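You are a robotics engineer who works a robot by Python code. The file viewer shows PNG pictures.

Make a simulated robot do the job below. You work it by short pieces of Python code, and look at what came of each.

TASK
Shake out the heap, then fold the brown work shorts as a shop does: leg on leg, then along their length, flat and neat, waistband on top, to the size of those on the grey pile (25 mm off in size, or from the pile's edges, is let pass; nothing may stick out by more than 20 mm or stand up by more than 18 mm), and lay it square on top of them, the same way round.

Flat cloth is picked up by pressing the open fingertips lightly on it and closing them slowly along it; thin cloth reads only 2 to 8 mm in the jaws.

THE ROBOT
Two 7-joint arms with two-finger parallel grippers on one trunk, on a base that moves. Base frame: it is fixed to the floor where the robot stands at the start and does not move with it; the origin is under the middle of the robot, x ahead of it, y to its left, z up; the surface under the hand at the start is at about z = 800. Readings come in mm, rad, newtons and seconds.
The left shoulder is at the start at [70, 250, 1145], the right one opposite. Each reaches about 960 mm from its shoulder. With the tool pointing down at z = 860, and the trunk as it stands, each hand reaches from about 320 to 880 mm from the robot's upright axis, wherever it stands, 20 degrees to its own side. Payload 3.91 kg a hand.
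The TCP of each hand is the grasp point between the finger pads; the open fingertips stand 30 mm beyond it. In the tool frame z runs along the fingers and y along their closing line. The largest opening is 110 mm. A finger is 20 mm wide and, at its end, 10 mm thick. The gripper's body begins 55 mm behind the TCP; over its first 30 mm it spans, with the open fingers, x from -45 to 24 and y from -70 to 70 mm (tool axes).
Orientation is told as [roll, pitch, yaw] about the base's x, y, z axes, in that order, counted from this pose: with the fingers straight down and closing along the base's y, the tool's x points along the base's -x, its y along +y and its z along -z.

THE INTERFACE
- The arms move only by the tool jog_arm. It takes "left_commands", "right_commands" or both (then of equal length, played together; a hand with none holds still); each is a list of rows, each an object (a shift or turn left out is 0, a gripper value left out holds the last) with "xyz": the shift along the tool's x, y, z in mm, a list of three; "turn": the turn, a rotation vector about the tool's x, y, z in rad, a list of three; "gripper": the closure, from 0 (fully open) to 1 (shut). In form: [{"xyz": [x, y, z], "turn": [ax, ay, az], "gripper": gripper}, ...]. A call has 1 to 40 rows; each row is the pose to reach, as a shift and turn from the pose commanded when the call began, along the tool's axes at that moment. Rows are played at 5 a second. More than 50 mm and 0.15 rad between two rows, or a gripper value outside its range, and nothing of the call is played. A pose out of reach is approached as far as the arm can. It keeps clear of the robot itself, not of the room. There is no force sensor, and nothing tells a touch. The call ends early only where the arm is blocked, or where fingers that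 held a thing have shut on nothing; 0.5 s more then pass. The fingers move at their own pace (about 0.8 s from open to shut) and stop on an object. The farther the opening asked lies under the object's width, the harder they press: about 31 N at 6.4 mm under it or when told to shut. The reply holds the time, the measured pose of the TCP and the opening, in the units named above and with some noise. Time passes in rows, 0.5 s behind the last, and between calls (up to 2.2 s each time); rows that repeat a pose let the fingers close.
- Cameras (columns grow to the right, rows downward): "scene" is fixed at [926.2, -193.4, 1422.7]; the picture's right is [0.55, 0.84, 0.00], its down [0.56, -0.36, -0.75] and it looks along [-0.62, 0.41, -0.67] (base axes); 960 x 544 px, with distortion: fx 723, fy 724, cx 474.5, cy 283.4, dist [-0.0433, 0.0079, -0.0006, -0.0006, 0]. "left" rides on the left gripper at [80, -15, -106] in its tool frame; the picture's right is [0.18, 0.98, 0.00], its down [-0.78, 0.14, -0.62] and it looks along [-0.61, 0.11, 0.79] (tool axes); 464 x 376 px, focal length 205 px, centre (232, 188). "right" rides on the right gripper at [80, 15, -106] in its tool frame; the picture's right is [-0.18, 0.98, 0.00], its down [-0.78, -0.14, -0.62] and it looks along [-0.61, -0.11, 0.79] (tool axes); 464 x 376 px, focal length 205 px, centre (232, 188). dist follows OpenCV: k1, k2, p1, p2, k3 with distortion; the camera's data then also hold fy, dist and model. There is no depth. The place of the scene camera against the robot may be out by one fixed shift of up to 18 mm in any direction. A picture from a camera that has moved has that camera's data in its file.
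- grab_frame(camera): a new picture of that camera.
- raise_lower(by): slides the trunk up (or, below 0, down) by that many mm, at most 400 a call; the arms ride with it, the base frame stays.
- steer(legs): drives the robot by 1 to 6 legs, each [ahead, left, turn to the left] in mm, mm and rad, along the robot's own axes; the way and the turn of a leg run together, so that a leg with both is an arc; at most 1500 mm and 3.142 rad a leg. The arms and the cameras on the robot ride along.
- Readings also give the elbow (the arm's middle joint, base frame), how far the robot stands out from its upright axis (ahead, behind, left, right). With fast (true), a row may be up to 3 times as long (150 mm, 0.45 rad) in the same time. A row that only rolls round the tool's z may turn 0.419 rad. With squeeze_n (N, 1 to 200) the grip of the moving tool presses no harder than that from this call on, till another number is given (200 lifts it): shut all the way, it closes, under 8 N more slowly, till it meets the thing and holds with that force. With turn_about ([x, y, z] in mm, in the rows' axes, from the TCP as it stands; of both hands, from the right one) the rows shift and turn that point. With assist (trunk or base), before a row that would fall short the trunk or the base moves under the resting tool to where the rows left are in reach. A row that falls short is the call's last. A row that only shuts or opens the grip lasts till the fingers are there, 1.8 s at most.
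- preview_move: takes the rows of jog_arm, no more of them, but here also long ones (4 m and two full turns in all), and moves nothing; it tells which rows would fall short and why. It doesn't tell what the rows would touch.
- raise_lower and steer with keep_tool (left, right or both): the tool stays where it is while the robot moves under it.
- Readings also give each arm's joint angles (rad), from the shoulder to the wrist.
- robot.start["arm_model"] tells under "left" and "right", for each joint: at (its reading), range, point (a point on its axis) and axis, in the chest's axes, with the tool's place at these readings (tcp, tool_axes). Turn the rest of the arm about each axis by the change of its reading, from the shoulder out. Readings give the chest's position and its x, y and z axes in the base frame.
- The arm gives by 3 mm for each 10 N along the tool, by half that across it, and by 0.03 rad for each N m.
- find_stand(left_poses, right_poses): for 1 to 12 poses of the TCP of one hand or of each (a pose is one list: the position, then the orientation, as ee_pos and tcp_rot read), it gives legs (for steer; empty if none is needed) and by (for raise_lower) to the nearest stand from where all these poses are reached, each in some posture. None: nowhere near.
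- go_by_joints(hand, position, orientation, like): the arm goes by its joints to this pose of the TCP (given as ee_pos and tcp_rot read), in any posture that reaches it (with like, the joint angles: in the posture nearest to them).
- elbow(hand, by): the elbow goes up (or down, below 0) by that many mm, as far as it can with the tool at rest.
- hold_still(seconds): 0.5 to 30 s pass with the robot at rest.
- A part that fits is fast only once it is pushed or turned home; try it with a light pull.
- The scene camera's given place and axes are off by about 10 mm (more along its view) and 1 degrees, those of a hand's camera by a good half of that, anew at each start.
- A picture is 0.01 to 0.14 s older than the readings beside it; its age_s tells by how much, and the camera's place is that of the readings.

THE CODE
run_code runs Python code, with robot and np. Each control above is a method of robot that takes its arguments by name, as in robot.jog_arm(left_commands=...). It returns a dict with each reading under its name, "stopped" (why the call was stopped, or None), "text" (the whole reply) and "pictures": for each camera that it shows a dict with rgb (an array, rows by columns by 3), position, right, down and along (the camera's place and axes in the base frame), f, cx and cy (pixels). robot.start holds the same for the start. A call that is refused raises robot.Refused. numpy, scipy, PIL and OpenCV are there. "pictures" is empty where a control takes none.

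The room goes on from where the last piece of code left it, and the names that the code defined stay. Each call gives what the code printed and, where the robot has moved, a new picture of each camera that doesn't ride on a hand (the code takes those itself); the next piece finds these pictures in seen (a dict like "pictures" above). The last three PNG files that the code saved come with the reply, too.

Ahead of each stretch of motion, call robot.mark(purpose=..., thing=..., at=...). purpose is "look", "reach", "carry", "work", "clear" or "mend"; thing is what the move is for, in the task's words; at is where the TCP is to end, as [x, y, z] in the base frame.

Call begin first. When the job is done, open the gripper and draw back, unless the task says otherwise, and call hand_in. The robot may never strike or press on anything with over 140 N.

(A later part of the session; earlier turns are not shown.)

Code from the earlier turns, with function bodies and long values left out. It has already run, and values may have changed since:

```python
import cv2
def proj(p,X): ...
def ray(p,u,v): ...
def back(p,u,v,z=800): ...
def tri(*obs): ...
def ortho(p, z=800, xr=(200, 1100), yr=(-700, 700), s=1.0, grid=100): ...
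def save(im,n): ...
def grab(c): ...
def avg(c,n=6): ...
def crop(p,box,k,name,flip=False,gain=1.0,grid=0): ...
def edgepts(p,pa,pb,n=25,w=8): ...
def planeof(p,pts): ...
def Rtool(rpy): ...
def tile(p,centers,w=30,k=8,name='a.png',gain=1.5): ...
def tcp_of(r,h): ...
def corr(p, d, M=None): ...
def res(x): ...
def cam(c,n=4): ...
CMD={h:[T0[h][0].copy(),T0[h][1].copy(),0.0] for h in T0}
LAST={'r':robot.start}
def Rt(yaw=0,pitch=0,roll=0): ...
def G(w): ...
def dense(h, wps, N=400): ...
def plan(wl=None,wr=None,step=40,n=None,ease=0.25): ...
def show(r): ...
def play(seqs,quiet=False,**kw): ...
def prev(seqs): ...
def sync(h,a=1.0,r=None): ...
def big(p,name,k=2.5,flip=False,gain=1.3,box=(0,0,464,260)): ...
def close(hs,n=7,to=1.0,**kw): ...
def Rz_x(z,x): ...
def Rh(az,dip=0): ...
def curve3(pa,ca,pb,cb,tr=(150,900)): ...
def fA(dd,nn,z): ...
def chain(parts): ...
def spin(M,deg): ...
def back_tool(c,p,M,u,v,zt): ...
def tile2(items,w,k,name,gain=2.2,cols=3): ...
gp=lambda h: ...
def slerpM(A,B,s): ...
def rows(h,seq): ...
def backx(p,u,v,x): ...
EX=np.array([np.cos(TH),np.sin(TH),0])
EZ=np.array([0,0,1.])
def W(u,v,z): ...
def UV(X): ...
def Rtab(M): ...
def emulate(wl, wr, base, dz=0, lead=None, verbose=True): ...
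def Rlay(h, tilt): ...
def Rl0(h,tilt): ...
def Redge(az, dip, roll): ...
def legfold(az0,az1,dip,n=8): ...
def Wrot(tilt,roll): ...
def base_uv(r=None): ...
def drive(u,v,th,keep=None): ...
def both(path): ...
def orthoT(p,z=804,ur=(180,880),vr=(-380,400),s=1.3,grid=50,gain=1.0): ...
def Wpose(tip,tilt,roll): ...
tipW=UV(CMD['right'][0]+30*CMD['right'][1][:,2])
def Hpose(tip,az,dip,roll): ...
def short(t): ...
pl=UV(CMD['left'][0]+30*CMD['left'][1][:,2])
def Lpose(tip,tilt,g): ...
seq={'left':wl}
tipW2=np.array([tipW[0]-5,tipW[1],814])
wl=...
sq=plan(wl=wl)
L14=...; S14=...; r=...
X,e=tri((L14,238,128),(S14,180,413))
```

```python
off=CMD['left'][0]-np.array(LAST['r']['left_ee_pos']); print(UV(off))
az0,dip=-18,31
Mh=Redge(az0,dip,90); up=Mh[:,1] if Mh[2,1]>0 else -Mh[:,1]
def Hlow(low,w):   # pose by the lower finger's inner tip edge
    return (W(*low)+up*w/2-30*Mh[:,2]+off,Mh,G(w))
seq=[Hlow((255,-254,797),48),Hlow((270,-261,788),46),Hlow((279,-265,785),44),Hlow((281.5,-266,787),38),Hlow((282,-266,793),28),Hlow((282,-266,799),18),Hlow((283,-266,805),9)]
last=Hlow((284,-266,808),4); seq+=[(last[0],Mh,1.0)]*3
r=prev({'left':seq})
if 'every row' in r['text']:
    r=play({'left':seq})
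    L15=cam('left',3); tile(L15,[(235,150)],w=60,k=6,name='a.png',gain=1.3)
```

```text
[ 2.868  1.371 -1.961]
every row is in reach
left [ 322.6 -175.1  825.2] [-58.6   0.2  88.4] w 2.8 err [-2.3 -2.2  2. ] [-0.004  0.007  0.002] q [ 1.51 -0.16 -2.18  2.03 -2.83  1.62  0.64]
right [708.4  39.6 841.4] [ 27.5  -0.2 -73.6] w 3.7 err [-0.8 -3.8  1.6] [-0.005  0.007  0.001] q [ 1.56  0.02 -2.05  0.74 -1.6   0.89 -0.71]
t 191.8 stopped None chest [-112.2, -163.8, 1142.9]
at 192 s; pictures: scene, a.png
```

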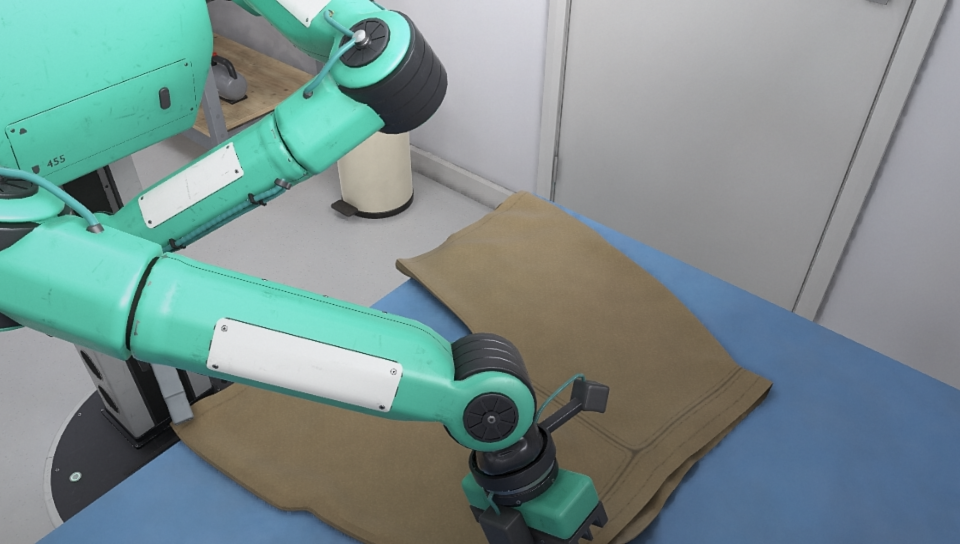

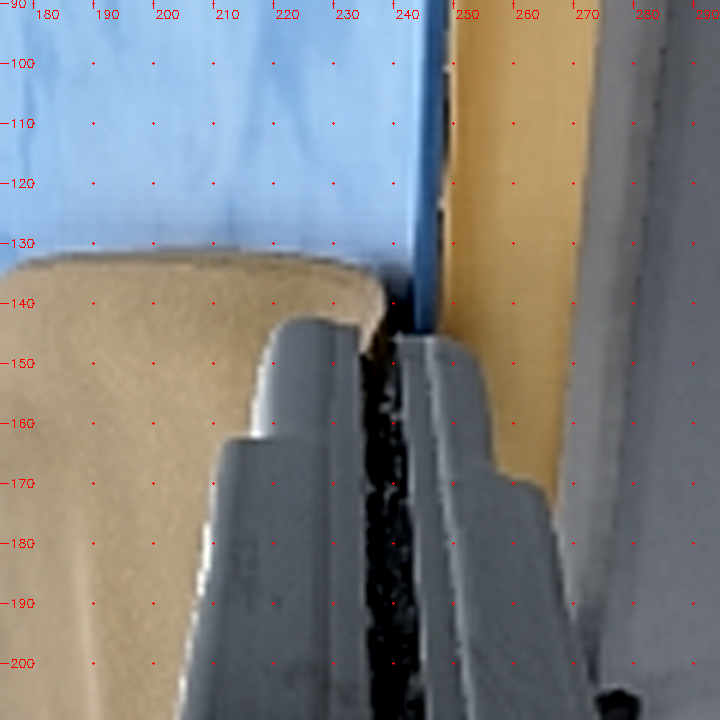

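```python
robot.mark(purpose='mend',thing='deeper hold on the right hem corner',at=[float(a) for a in last[0]])
pR,MR,_=CMD['right']
sl=[(Hlow(q,4)[0],Mh,1.0) for q in [(281,-266,810),(275,-266.5,810),(268,-267,808),(265,-267,805)]]
sr=[(pR-EX*a+EZ*b,MR,1.0) for a,b in ((1,1),(4,3),(8,4),(10,4))]
r=prev({'left':sl,'right':sr})
if 'every row' in r['text']:
    r=play({'left':sl,'right':sr},quiet=True)
    seq=[Hlow((264,-267,799),16),Hlow((264,-266,790),32),Hlow((268,-265,780),46),Hlow((276,-265,778),52),Hlow((280,-265,779),52)]
    r=play({'left':seq})
    L15=cam('left',3); S15=cam('scene',2); tile2([(L15,(240,150)),(S15,(185,420))],50,6,'a.png',gain=1.3,cols=2)
```

```text
every row is in reach
left [ 330.3 -175.9  817.3] [-58.7   0.3  88.4] w 51.6 err [-2.8 -2.5  2.5] [-0.005  0.005  0.002] q [ 1.51 -0.17 -2.2   2.   -2.83  1.6   0.65]
right [698.3  38.  846. ] [ 27.5  -0.2 -73.6] w 3.7 err [-1.3 -2.6  2.2] [-0.005  0.007  0.001] q [ 1.58  0.04 -2.06  0.82 -1.62  0.89 -0.65]
t 195.0 stopped None chest [-112.4, -163.8, 1143.6]
at 195 s; pictures: scene, a.png
```

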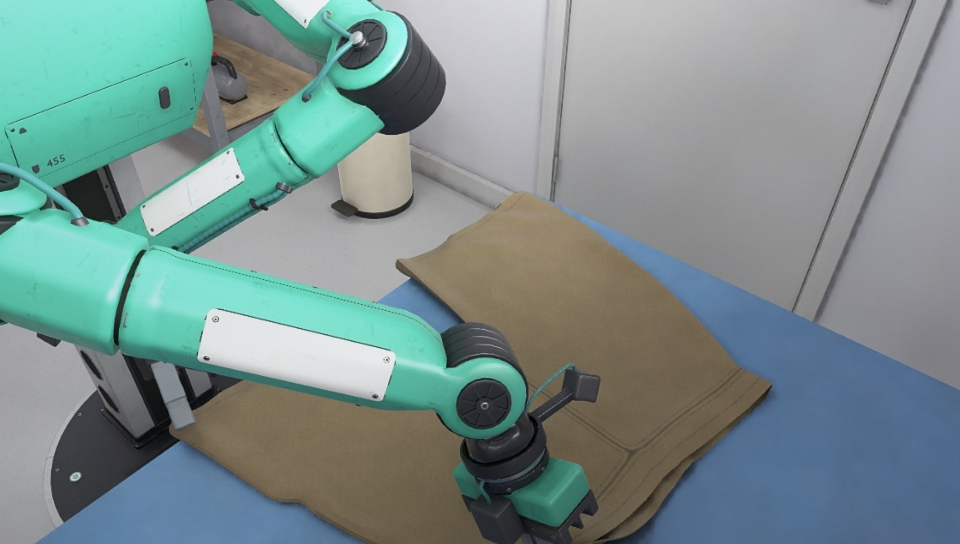

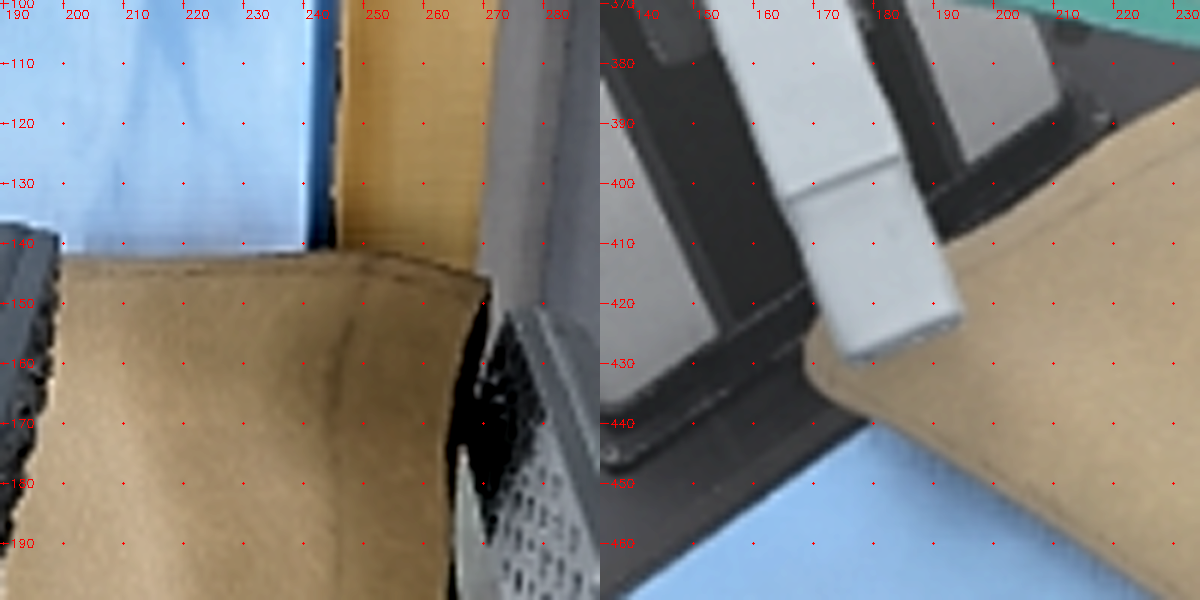

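```python
p,M=tcp_of(LAST['r'],'left')
for uv in [(270.5,147),(264,172),(250,142),(241,140)]:
    print(uv,[(lambda Xt:(Xt.round().tolist(),UV(p+M@Xt).round().tolist(),proj(S15,p+M@Xt).round().tolist()))(back_tool(L15,p,M,*uv,zt)) for zt in (5,15,25)])
X,e=tri((L15,250,142),(S15,171,434)); print(UV(X),e)
```

```text
(270.5, 147) [([24.0, 17.0, 5.0], [256.0, -283.0, 800.0], [165.0, 422.0]), ([19.0, 20.0, 15.0], [264.0, -280.0, 793.0], [173.0, 429.0]), ([14.0, 23.0, 25.0], [272.0, -278.0, 785.0], [181.0, 436.0])]
(264, 172) [([7.0, 18.0, 5.0], [261.0, -266.0, 799.0], [181.0, 416.0]), ([0.0, 21.0, 15.0], [269.0, -262.0, 792.0], [190.0, 422.0]), ([-6.0, 24.0, 25.0], [278.0, -259.0, 784.0], [199.0, 429.0])]
(250, 142) [([25.0, 5.0, 5.0], [262.0, -285.0, 811.0], [163.0, 420.0]), ([20.0, 7.0, 15.0], [271.0, -283.0, 804.0], [171.0, 427.0]), ([16.0, 8.0, 25.0], [279.0, -281.0, 797.0], [179.0, 435.0])]
(241, 140) [([25.0, -0.0, 5.0], [264.0, -286.0, 815.0], [162.0, 420.0]), ([20.0, 1.0, 15.0], [273.0, -285.0, 809.0], [170.0, 427.0]), ([16.0, 2.0, 25.0], [282.0, -283.0, 803.0], [178.0, 434.0])]
[ 274.512 -284.837  800.326] [array([ 0.9, -3.8]), array([ 1.7, -1.7])]
at 195 s; pictures: none, as the robot has not moved
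```

```python
robot.mark(purpose='reach',thing='right hem corner of the brown work shorts',at=[float(a) for a in last[0]])
seq=[Hlow((283,-267,784),44),Hlow((283.5,-267.5,790),32),Hlow((283.5,-268,796),20),Hlow((283.5,-268,801),9)]
last=Hlow((283.5,-268,804),4); seq+=[(last[0],Mh,1.0)]*3
r=play({'left':seq})
L15=cam('left',3); tile(L15,[(235,150)],w=60,k=6,name='a.png',gain=1.3)
```

```text
left [ 322.4 -177.9  821.7] [-58.9   0.1  88.4] w 3.0 err [-2.5 -2.9  2.5] [-0.002  0.002  0.002] q [ 1.51 -0.18 -2.19  2.02 -2.83  1.62  0.65]
right [698.3  38.  846. ] [ 27.5  -0.2 -73.6] w 3.7 err [-1.3 -2.6  2.2] [-0.005  0.007  0.001] q [ 1.58  0.04 -2.06  0.82 -1.62  0.89 -0.65]
t 196.5 stopped None chest [-112.4, -163.8, 1143.6]
at 197 s; pictures: scene, a.png
```

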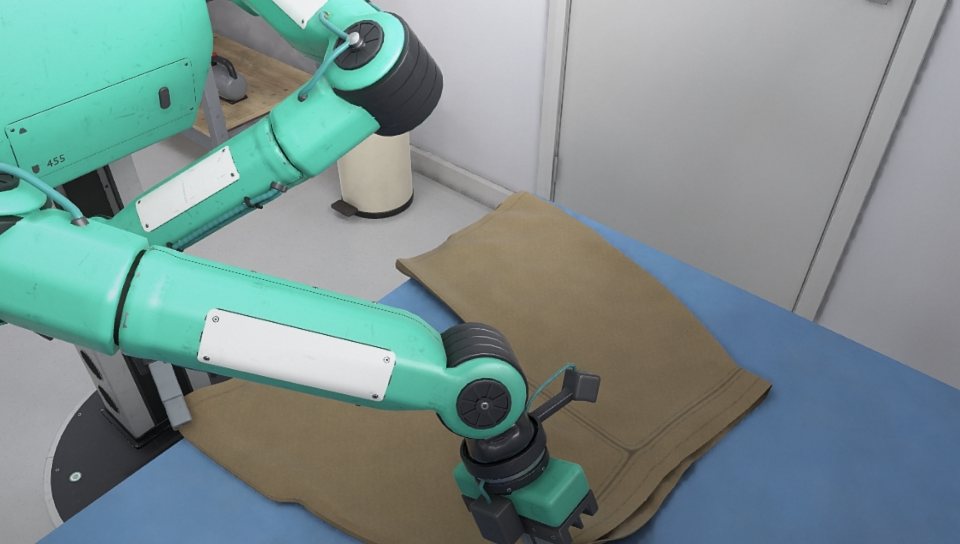

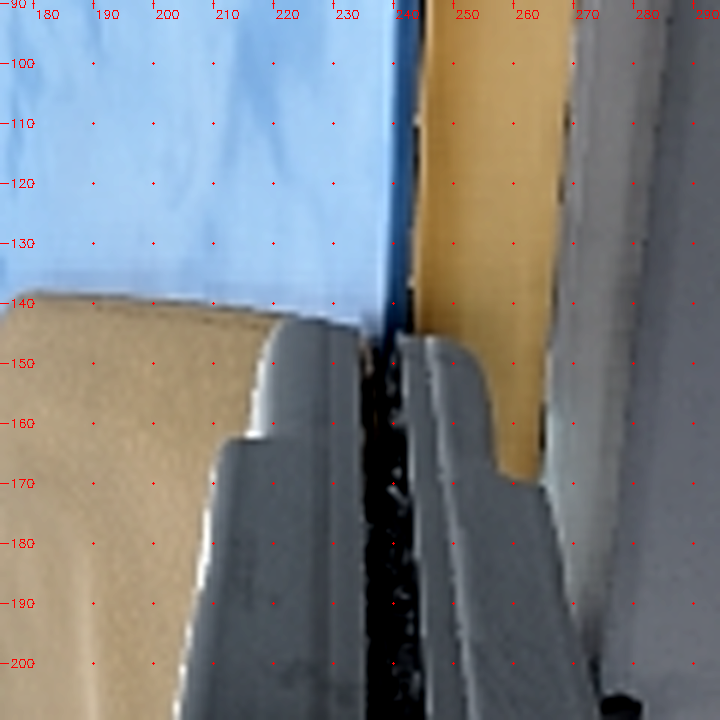

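```python
def tipof(h): return UV(CMD[h][0]+30*CMD[h][1][:,2])
print(tipof('left'),tipof('right'))
wl=[Hpose((288,-258,845),-18,37,76),Hpose((288,-222,915),-16,46,45),Hpose((288,-125,1005),-10,55,0)]
wr=[Wpose((700,-154,834),28,14),Wpose((704,-146,860),28,45),Wpose((707,-124,893),28,90)]
sq=plan(wl=wl,wr=wr,step=25); r=prev(sq)
if 'every row' in r['text']:
    robot.mark(purpose='work',thing='fold the brown work shorts leg on leg',at=[float(a) for a in W(275,316,840)])
    r=play(sq)
    L12=cam('left',1); R12=cam('right',1); save(np.hstack([cv2.resize(p['rgb'][:260],None,fx=1.7,fy=1.7) for p in (L12,R12)]),'b.png')
```

```text
[ 287.347 -266.947  803.754] [ 697.076 -157.033  817.3  ]
every row is in reach
left [ 293.7  -41.5 1031. ] [   0.1   35.1 -173.7] w 3.0 err [-0.7 -0.3  1.4] [-0.001 -0.002 -0.001] q [ 1.68  0.34 -1.51  2.34 -2.03  1.71  1.78]
right [696.5  74.3 921.5] [   0.2   26.8 -163.2] w 3.7 err [-3.4 -0.8  2. ] [-0.009  0.019  0.007] q [ 1.66 -0.02 -2.    0.74 -1.55  1.01  0.84]
t 203.3 stopped None chest [-112.4, -162.5, 1142.8]
at 204 s; pictures: scene, b.png
```

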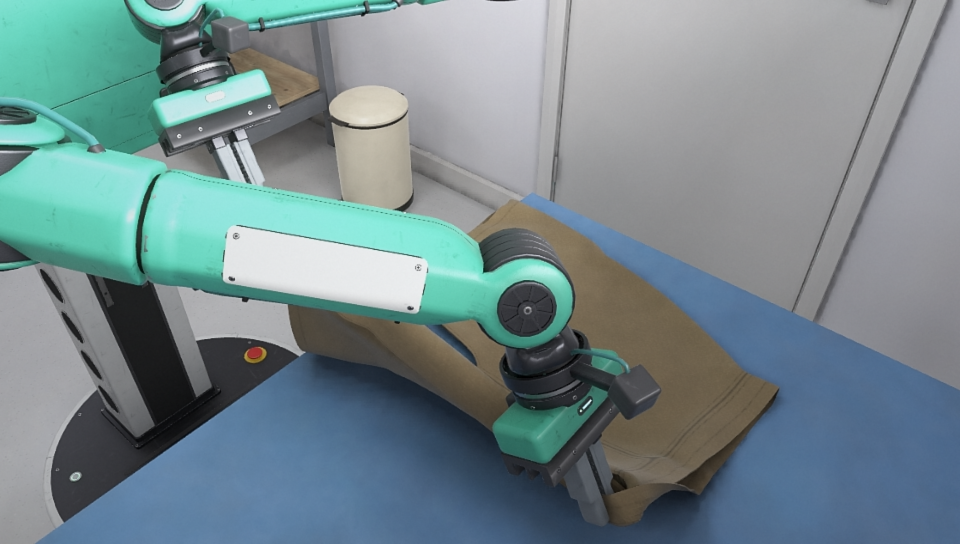

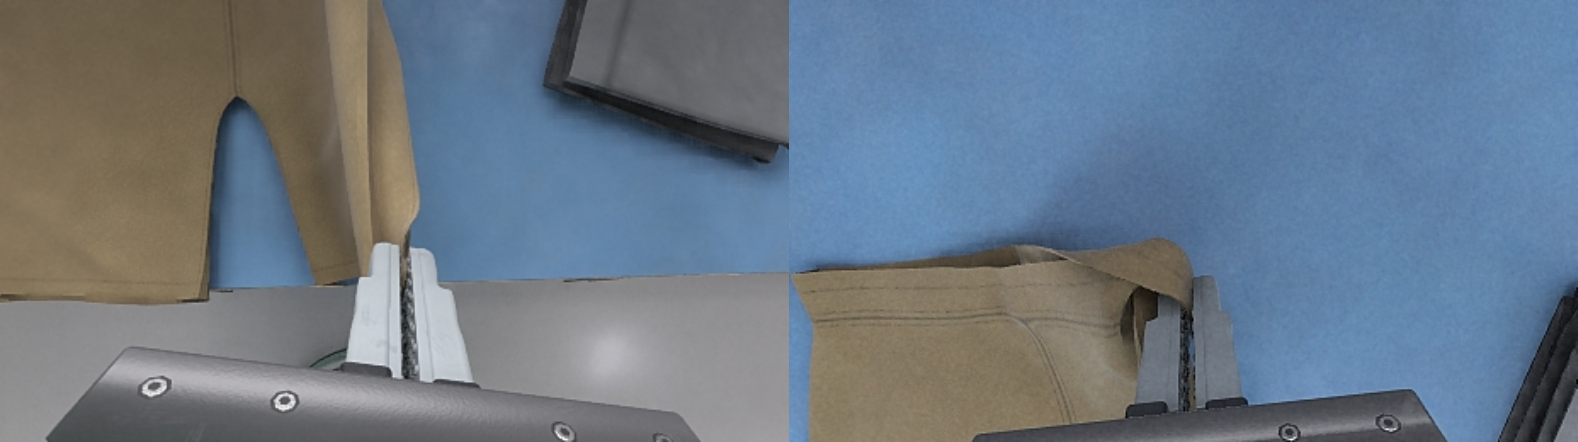

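```python
S16=cam('scene',3); L16=cam('left',3); R16=cam('right',3)
save(orthoT(S16,gain=1.5),'a.png')
crop(S16,(470,360,790,544),3.5,'b.png',gain=1.6,grid=20)
crop(R16,(0,110,300,260),4,'c.png',gain=1.6,grid=20)
print([UV(back(L16,*q,804)).round() for q in [(139,57),(122,176),(185,167)]])
```

```text
[array([463.,  -2., 804.]), array([276.,  35., 804.]), array([288., -66., 804.])]
at 204 s; pictures: a.png, b.png, c.png
```

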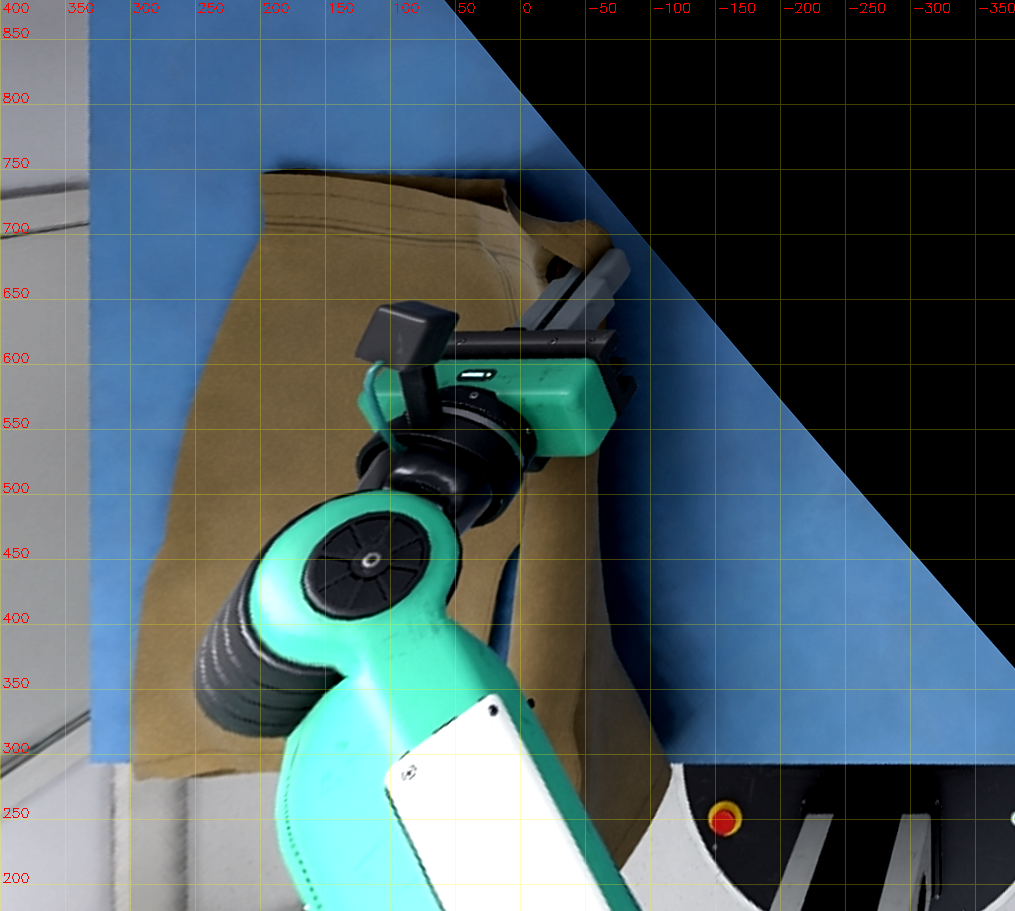

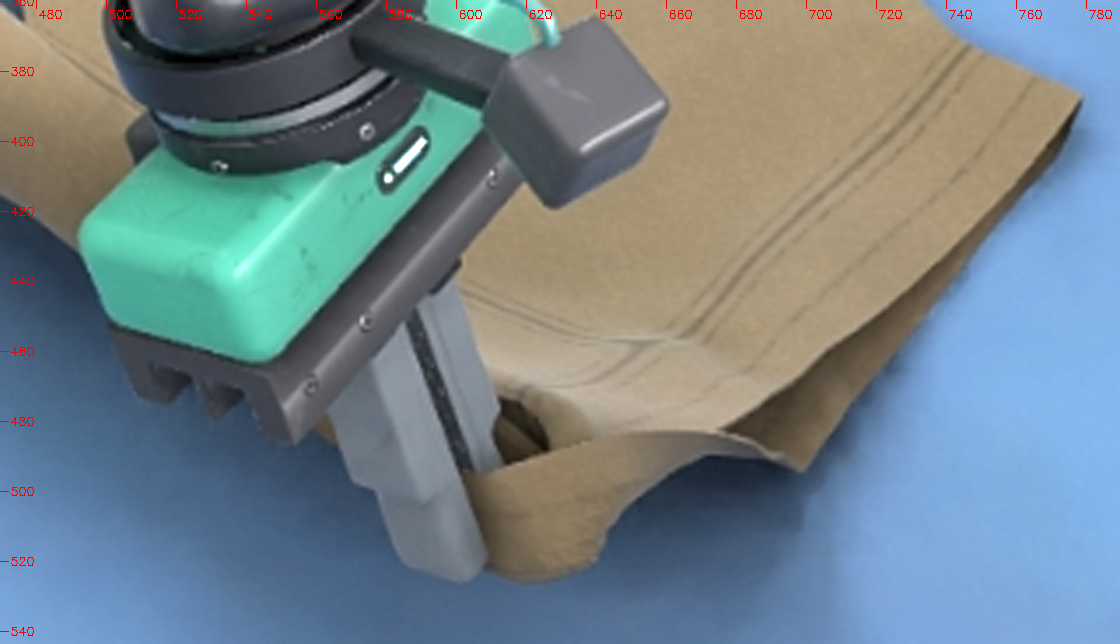

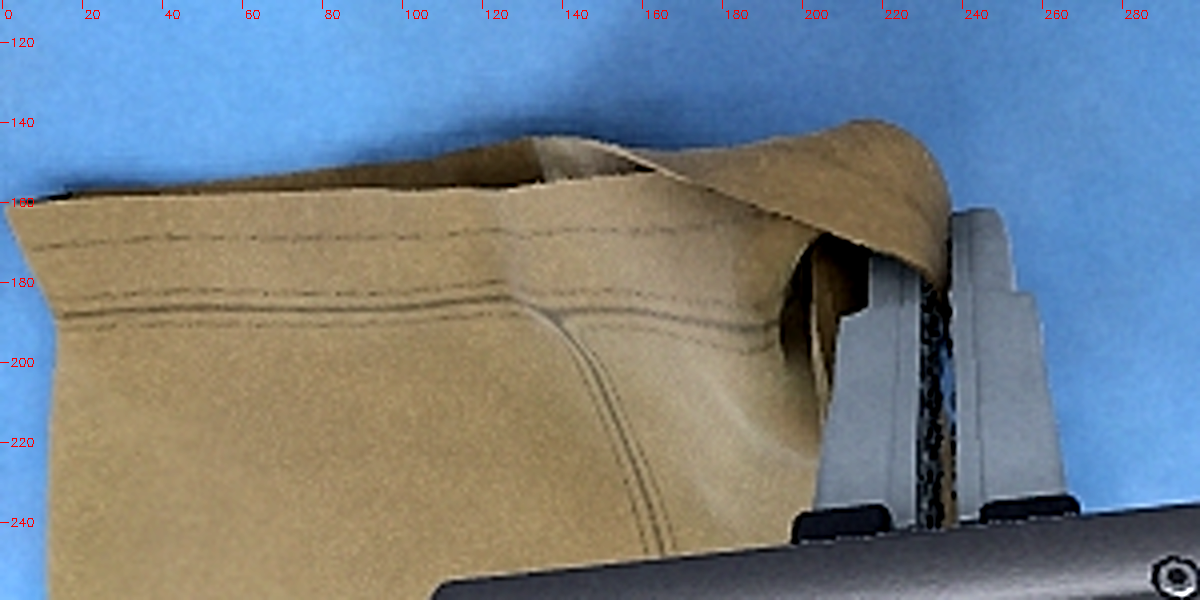

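```python
b=base_uv(); r=drive(-158,b[1]+255,0); show(r); print(tipof('left'),tipof('right'))
S17=cam('scene',2); save(orthoT(S17,gain=1.5),'a.png')
L12=cam('left',1); R12=cam('right',1); save(np.hstack([cv2.resize(p['rgb'][:260],None,fx=1.7,fy=1.7) for p in (L12,R12)]),'b.png')
```

```text
base [-154.   135.6   -0.1] [-185.8, 87.0, 0.283] None
left uv [ 275.5  135.5 1029.7] 3.0
right uv [697.  131.2 920.2] 3.7
left [ 225.8  206.9 1031.1] [   0.3   35.2 -173.6] w 3.0 err [-0.7 -0.3  1.4] [-0.001 -0.002 -0.001] q [ 1.68  0.34 -1.51  2.34 -2.03  1.71  1.78]
right [628.9 320.4 922.2] [   0.2   26.9 -163.5] w 3.7 err [-3.4 -0.8  2. ] [-0.009  0.019  0.007] q [ 1.66 -0.02 -2.    0.74 -1.55  1.01  0.84]
t 206.4 stopped None chest [-180.8, 87.3, 1142.6]
[ 292.457  132.377 1005.135] [711.12  131.095 893.735]
at 208 s; pictures: scene, a.png, b.png
```

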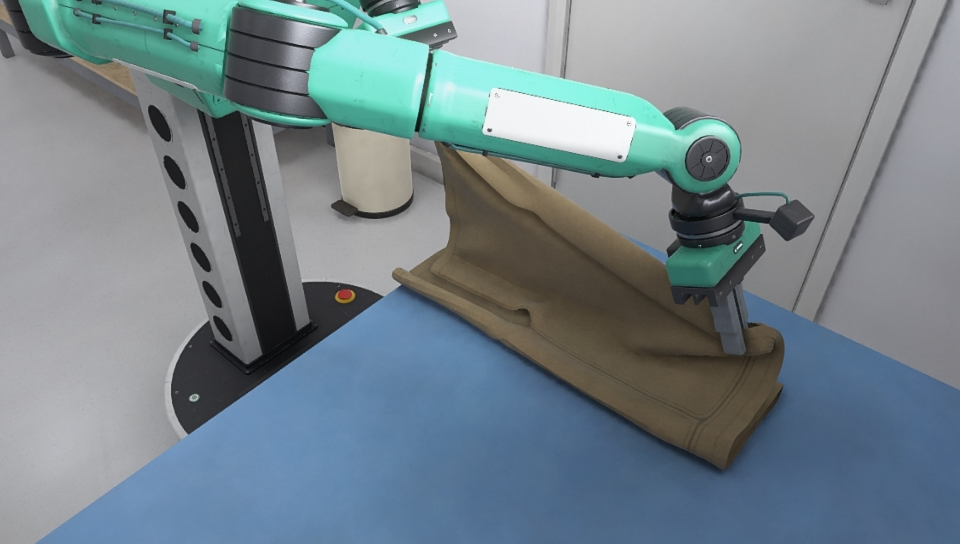

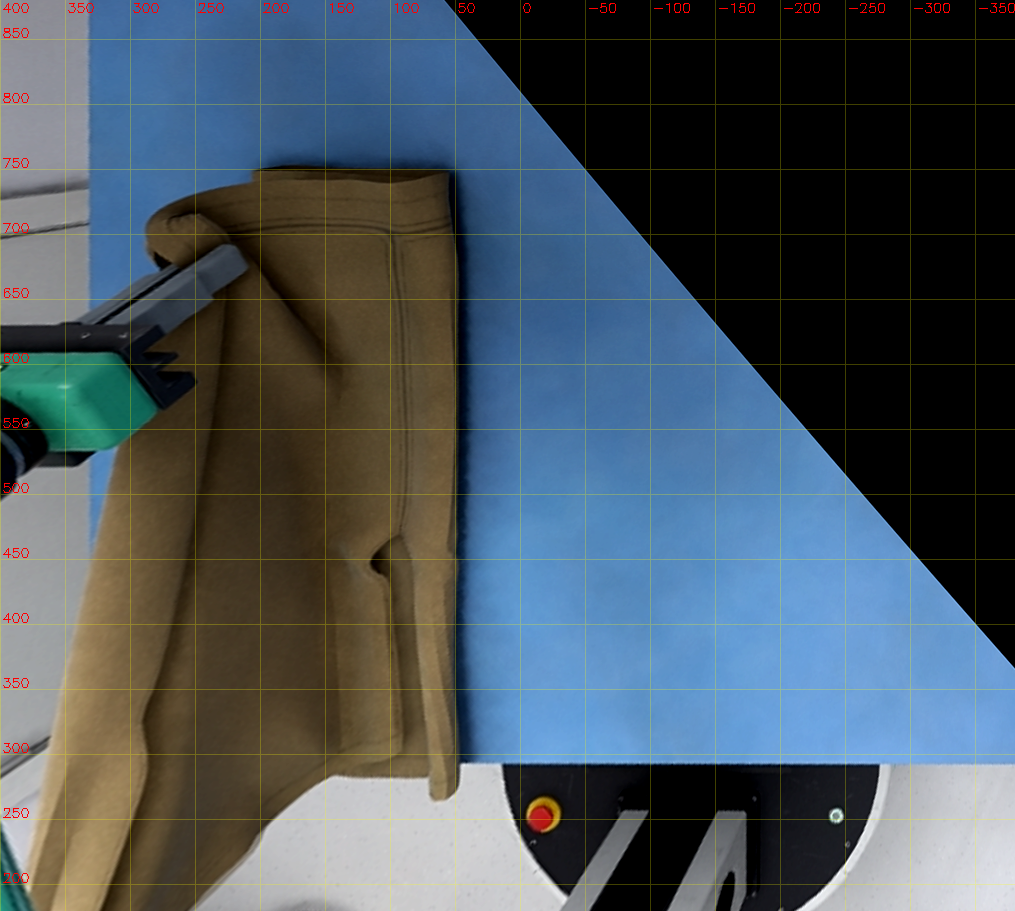

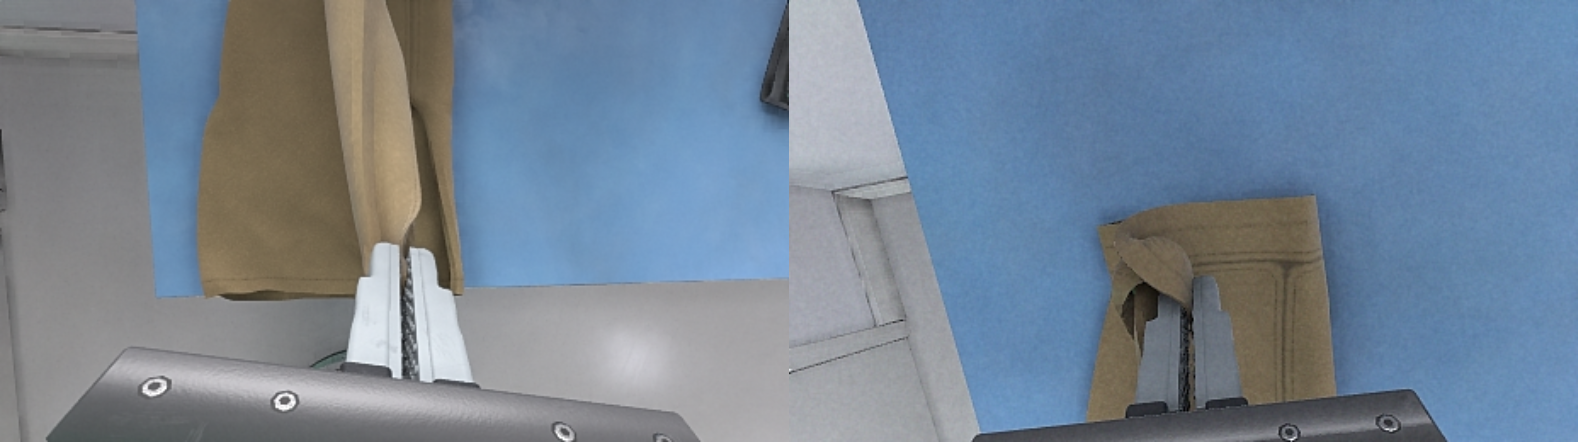

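```python
wl=[Hpose((296,100,1072),-10,58,0),Hpose((298,25,1092),-10,58,5),Hpose((297,-70,1058),-12,55,18),Hpose((294,-128,1015),-14,52,30)]
wr=[Wpose((702,100,945),22,88),Wpose((699,35,962),19,82),Wpose((700,-45,938),20,68),Wpose((702,-88,903),22,55)]
sq=plan(wl=wl,wr=wr,step=20); r=prev(sq); print(len(sq['left']))
if 'every row' in r['text']:
    robot.mark(purpose='mend',thing='bring the leg-on-leg fold back to the centre seam',at=[float(a) for a in wl[-1][0]])
    r=play(sq)
    S17=cam('scene',2); save(orthoT(S17,gain=1.5),'a.png')
    L17=cam('left',1); R17=cam('right',1); save(np.hstack([cv2.resize(p['rgb'][:260],None,fx=1.7,fy=1.7) for p in (L17,R17)]),'b.png')
```

```text
every row is in reach
23
left [ 299.   -43.9 1039.9] [-21.6  32.3 145.7] w 3.0 err [-0.6 -2.7  1.3] [ 0.002 -0.004 -0.003] q [ 1.83 -0.29 -1.61  1.7  -2.    1.56  1.25]
right [685.7 106.4 933. ] [  12.4   16.6 -126.4] w 3.7 err [-2.  -2.7  2.2] [-0.011  0.022  0.008] q [ 1.68  0.39 -1.92  0.96 -1.51  1.08 -0.03]
t 213.2 stopped None chest [-180.5, 84.6, 1142.3]
at 214 s; pictures: scene, a.png, b.png
```

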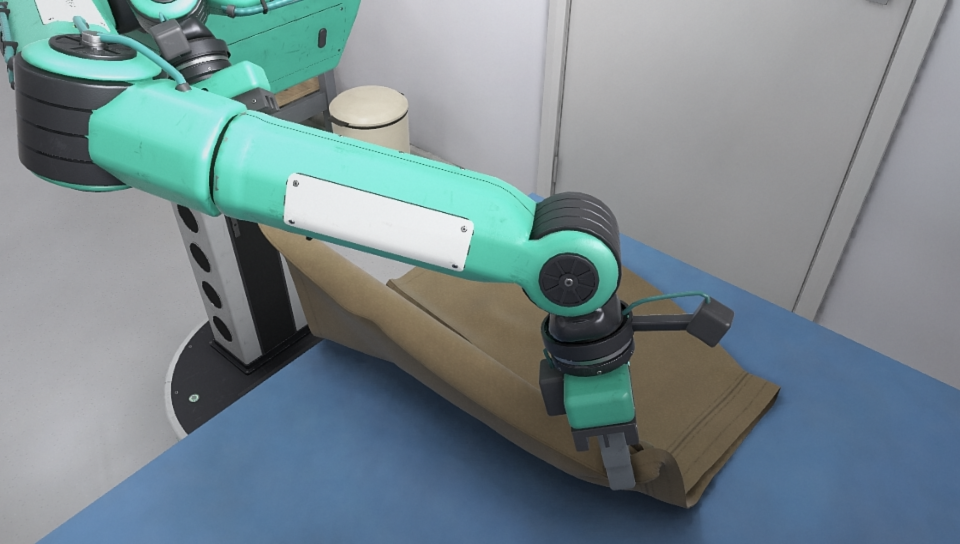

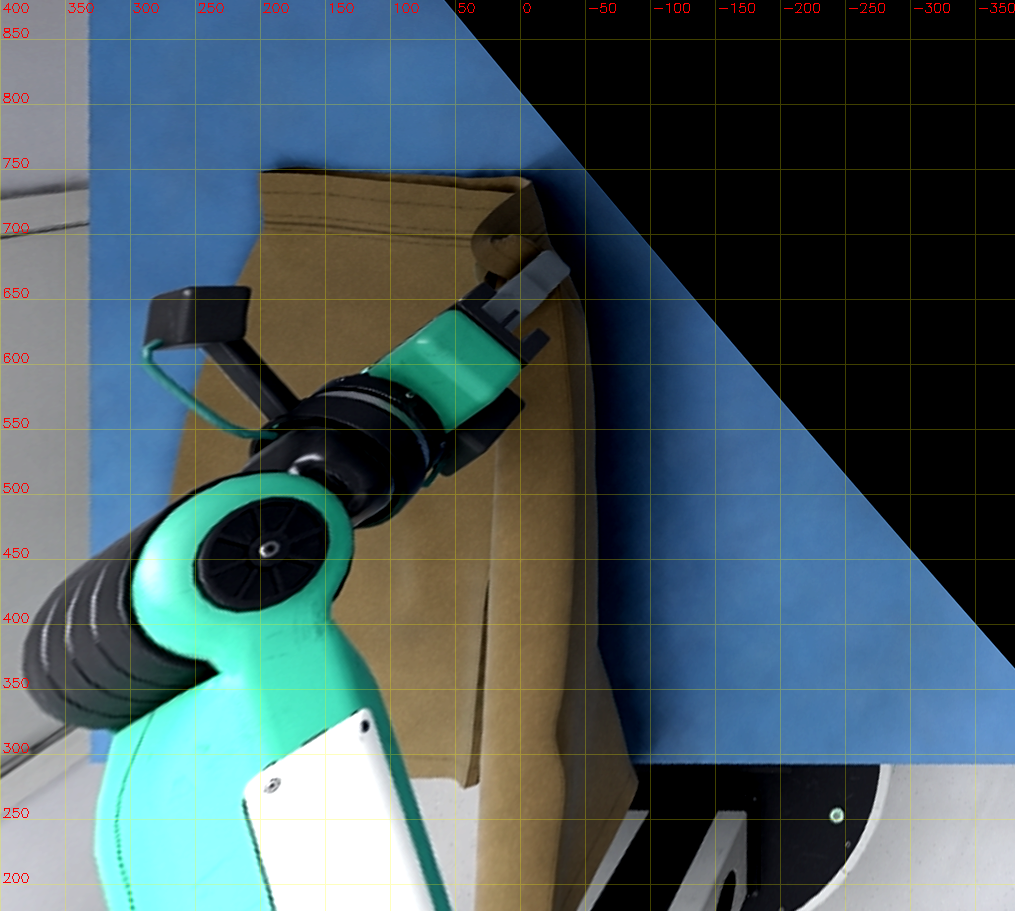

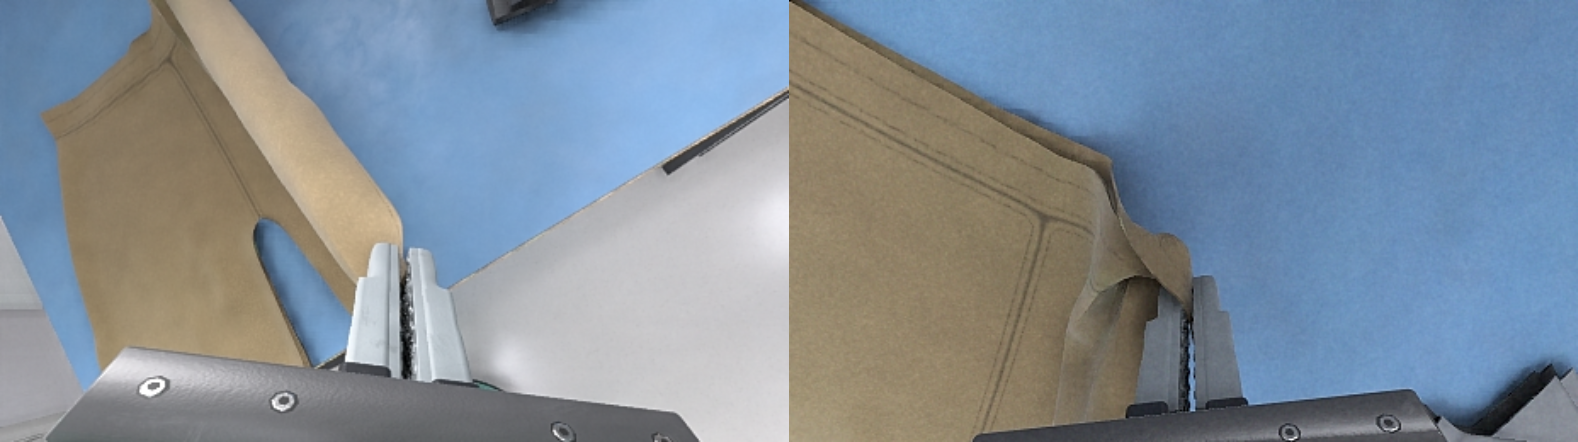

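```python
print('crotch',UV(back(L17,154,127,805)).round(),'T',UV(back(R17,150,129,806)).round(),'waist corner',UV(back(S17,779,388,806)).round())
for h in CMD: sync(h,0.8)
print(tipof('left'),tipof('right'))
vsH,vsW=-6,10
pathH=[(-60,222,296,-12,54,18),(10,222,296,-9,56,0),(80,183,295,-6,58,-20),(150,125,294,-3,60,-40),(215,68,293,1,61,-57),(262,32,293,4,62,-68)]
pathW=[(-50,108,701,21,70),(5,113,701,21,92),(48,98,703,23,116),(90,70,706,26,140),(126,44,709,29,160),(154,25,712,31,174)]
wl=[Hpose((u,vsH+x,808+h),az,dp,ro) for x,h,u,az,dp,ro in pathH]
wr=[Wpose((u,vsW+x,808+h),t,ro) for x,h,u,t,ro in pathW]
sq=plan(wl=wl,wr=wr,step=22); r=prev(sq); print(len(sq['left']))
if 'every row' in r['text']:
    robot.mark(purpose='work',thing='fold the brown work shorts leg on leg',at=[float(a) for a in wl[-1][0]])
    r=play(sq)
    S18=cam('scene',2); save(orthoT(S18,gain=1.5),'a.png')
    L18=cam('left',2); R18=cam('right',2); save(np.hstack([cv2.resize(p['rgb'][:260],None,fx=1.7,fy=1.7) for p in (L18,R18)]),'b.png')
```

```text
crotch [467.  -1. 805.] T [692.  -2. 806.] waist corner [748. 196. 806.]
[ 292.978 -129.938 1016.061] [699.286 -89.619 904.535]
every row is in reach
43
left [197.6 324.4 866.2] [ 27.2  10.1 -88.9] w 3.0 err [ 1.3  1.4 -0.3] [-0.001 -0.017  0.006] q [ 1.26  0.68 -1.64  2.4  -2.43  1.68  2.96]
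right [619.  355.3 859. ] [-30.1   3.2 112.1] w 3.6 err [-3.7  2.7  0.3] [-0.007  0.011  0.011] q [ 1.54 -0.12 -2.02  0.63 -1.65  0.91  2.36]
t 223.6 stopped None chest [-181.4, 87.4, 1142.9]
at 224 s; pictures: scene, a.png, b.png
```

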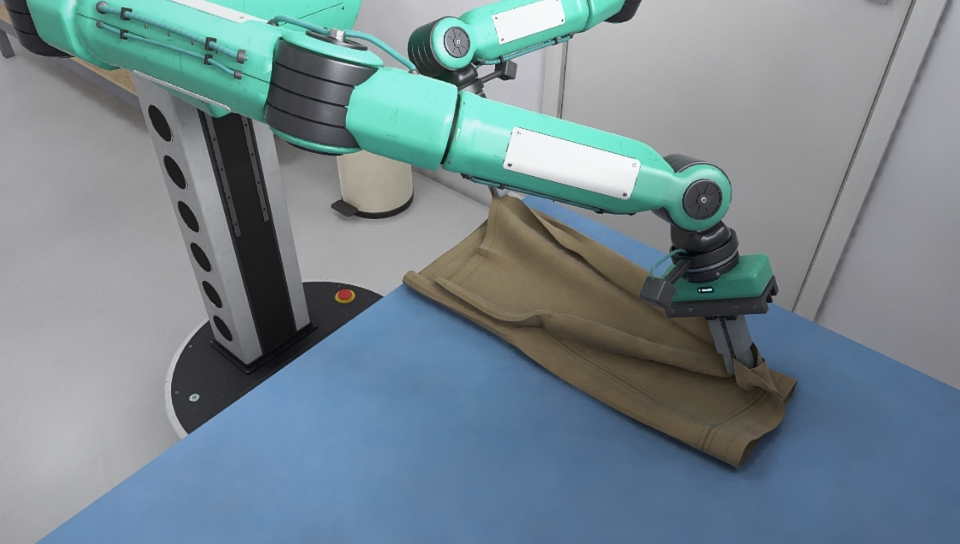

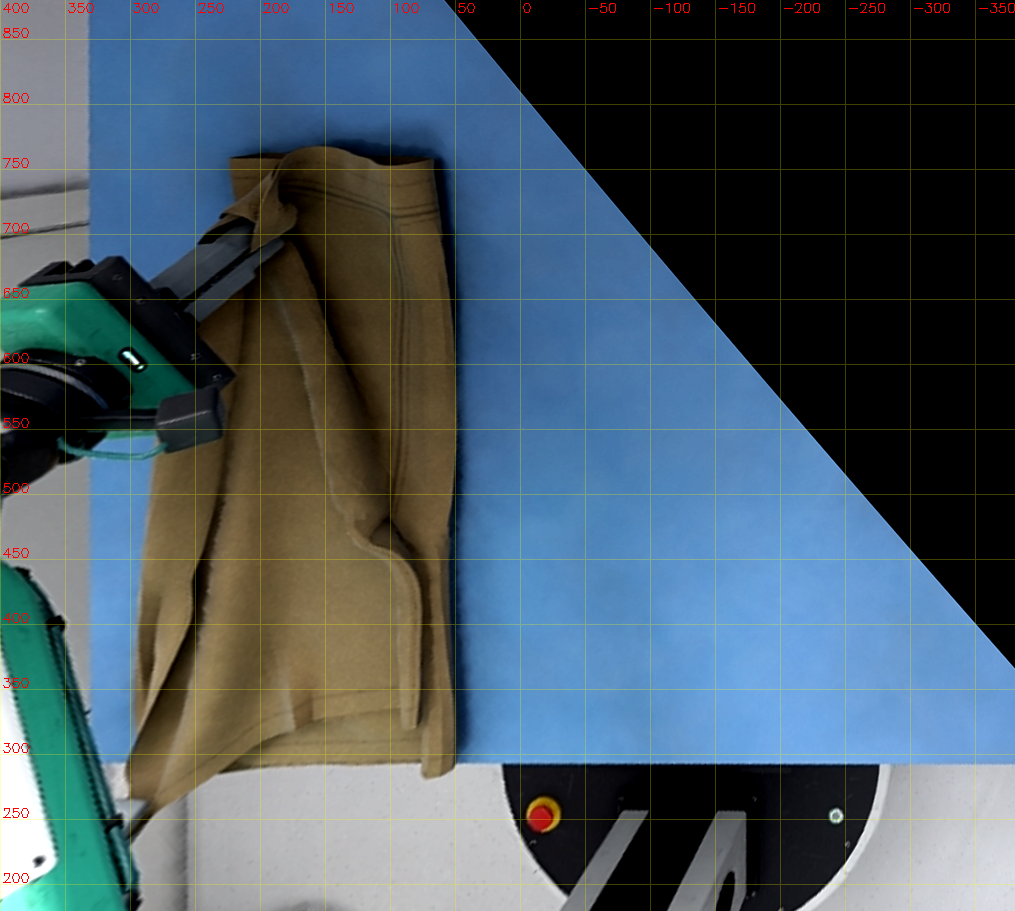

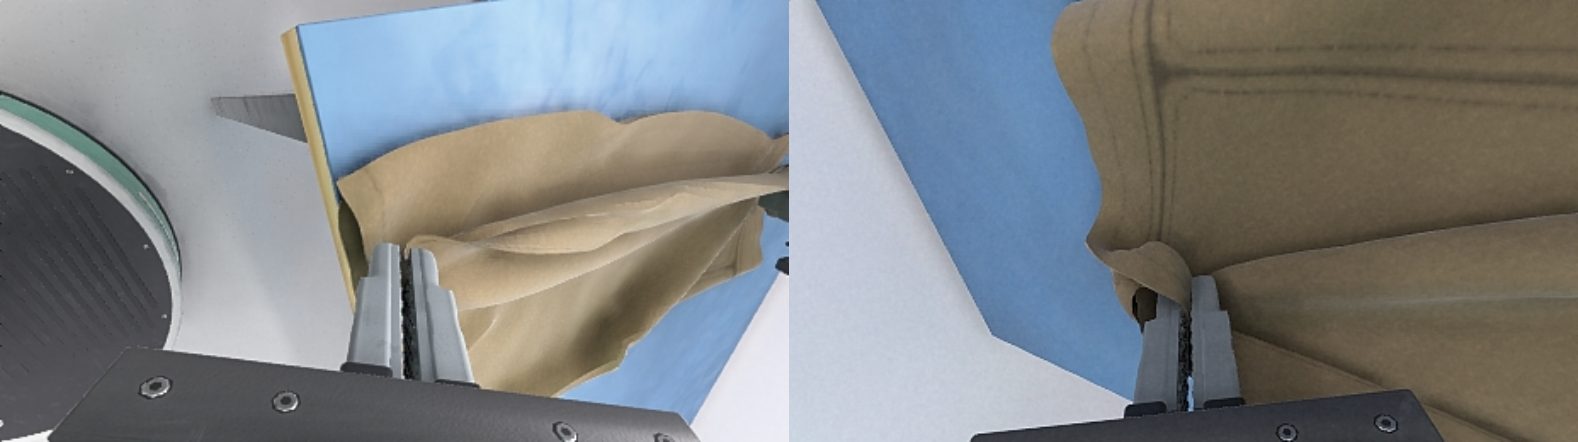

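```python
S18=cam('scene',6); R18=cam('right',6); L18=cam('left',4)
crop(S18,(660,300,830,480),5.5,'a.png',gain=2.2,grid=20)
crop(R18,(130,80,320,240),5.5,'b.png',gain=2,grid=20)
crop(S18,(380,170,660,400),4,'c.png',gain=2.2,grid=20)
```

```text
at 224 s; pictures: a.png, b.png, c.png
```

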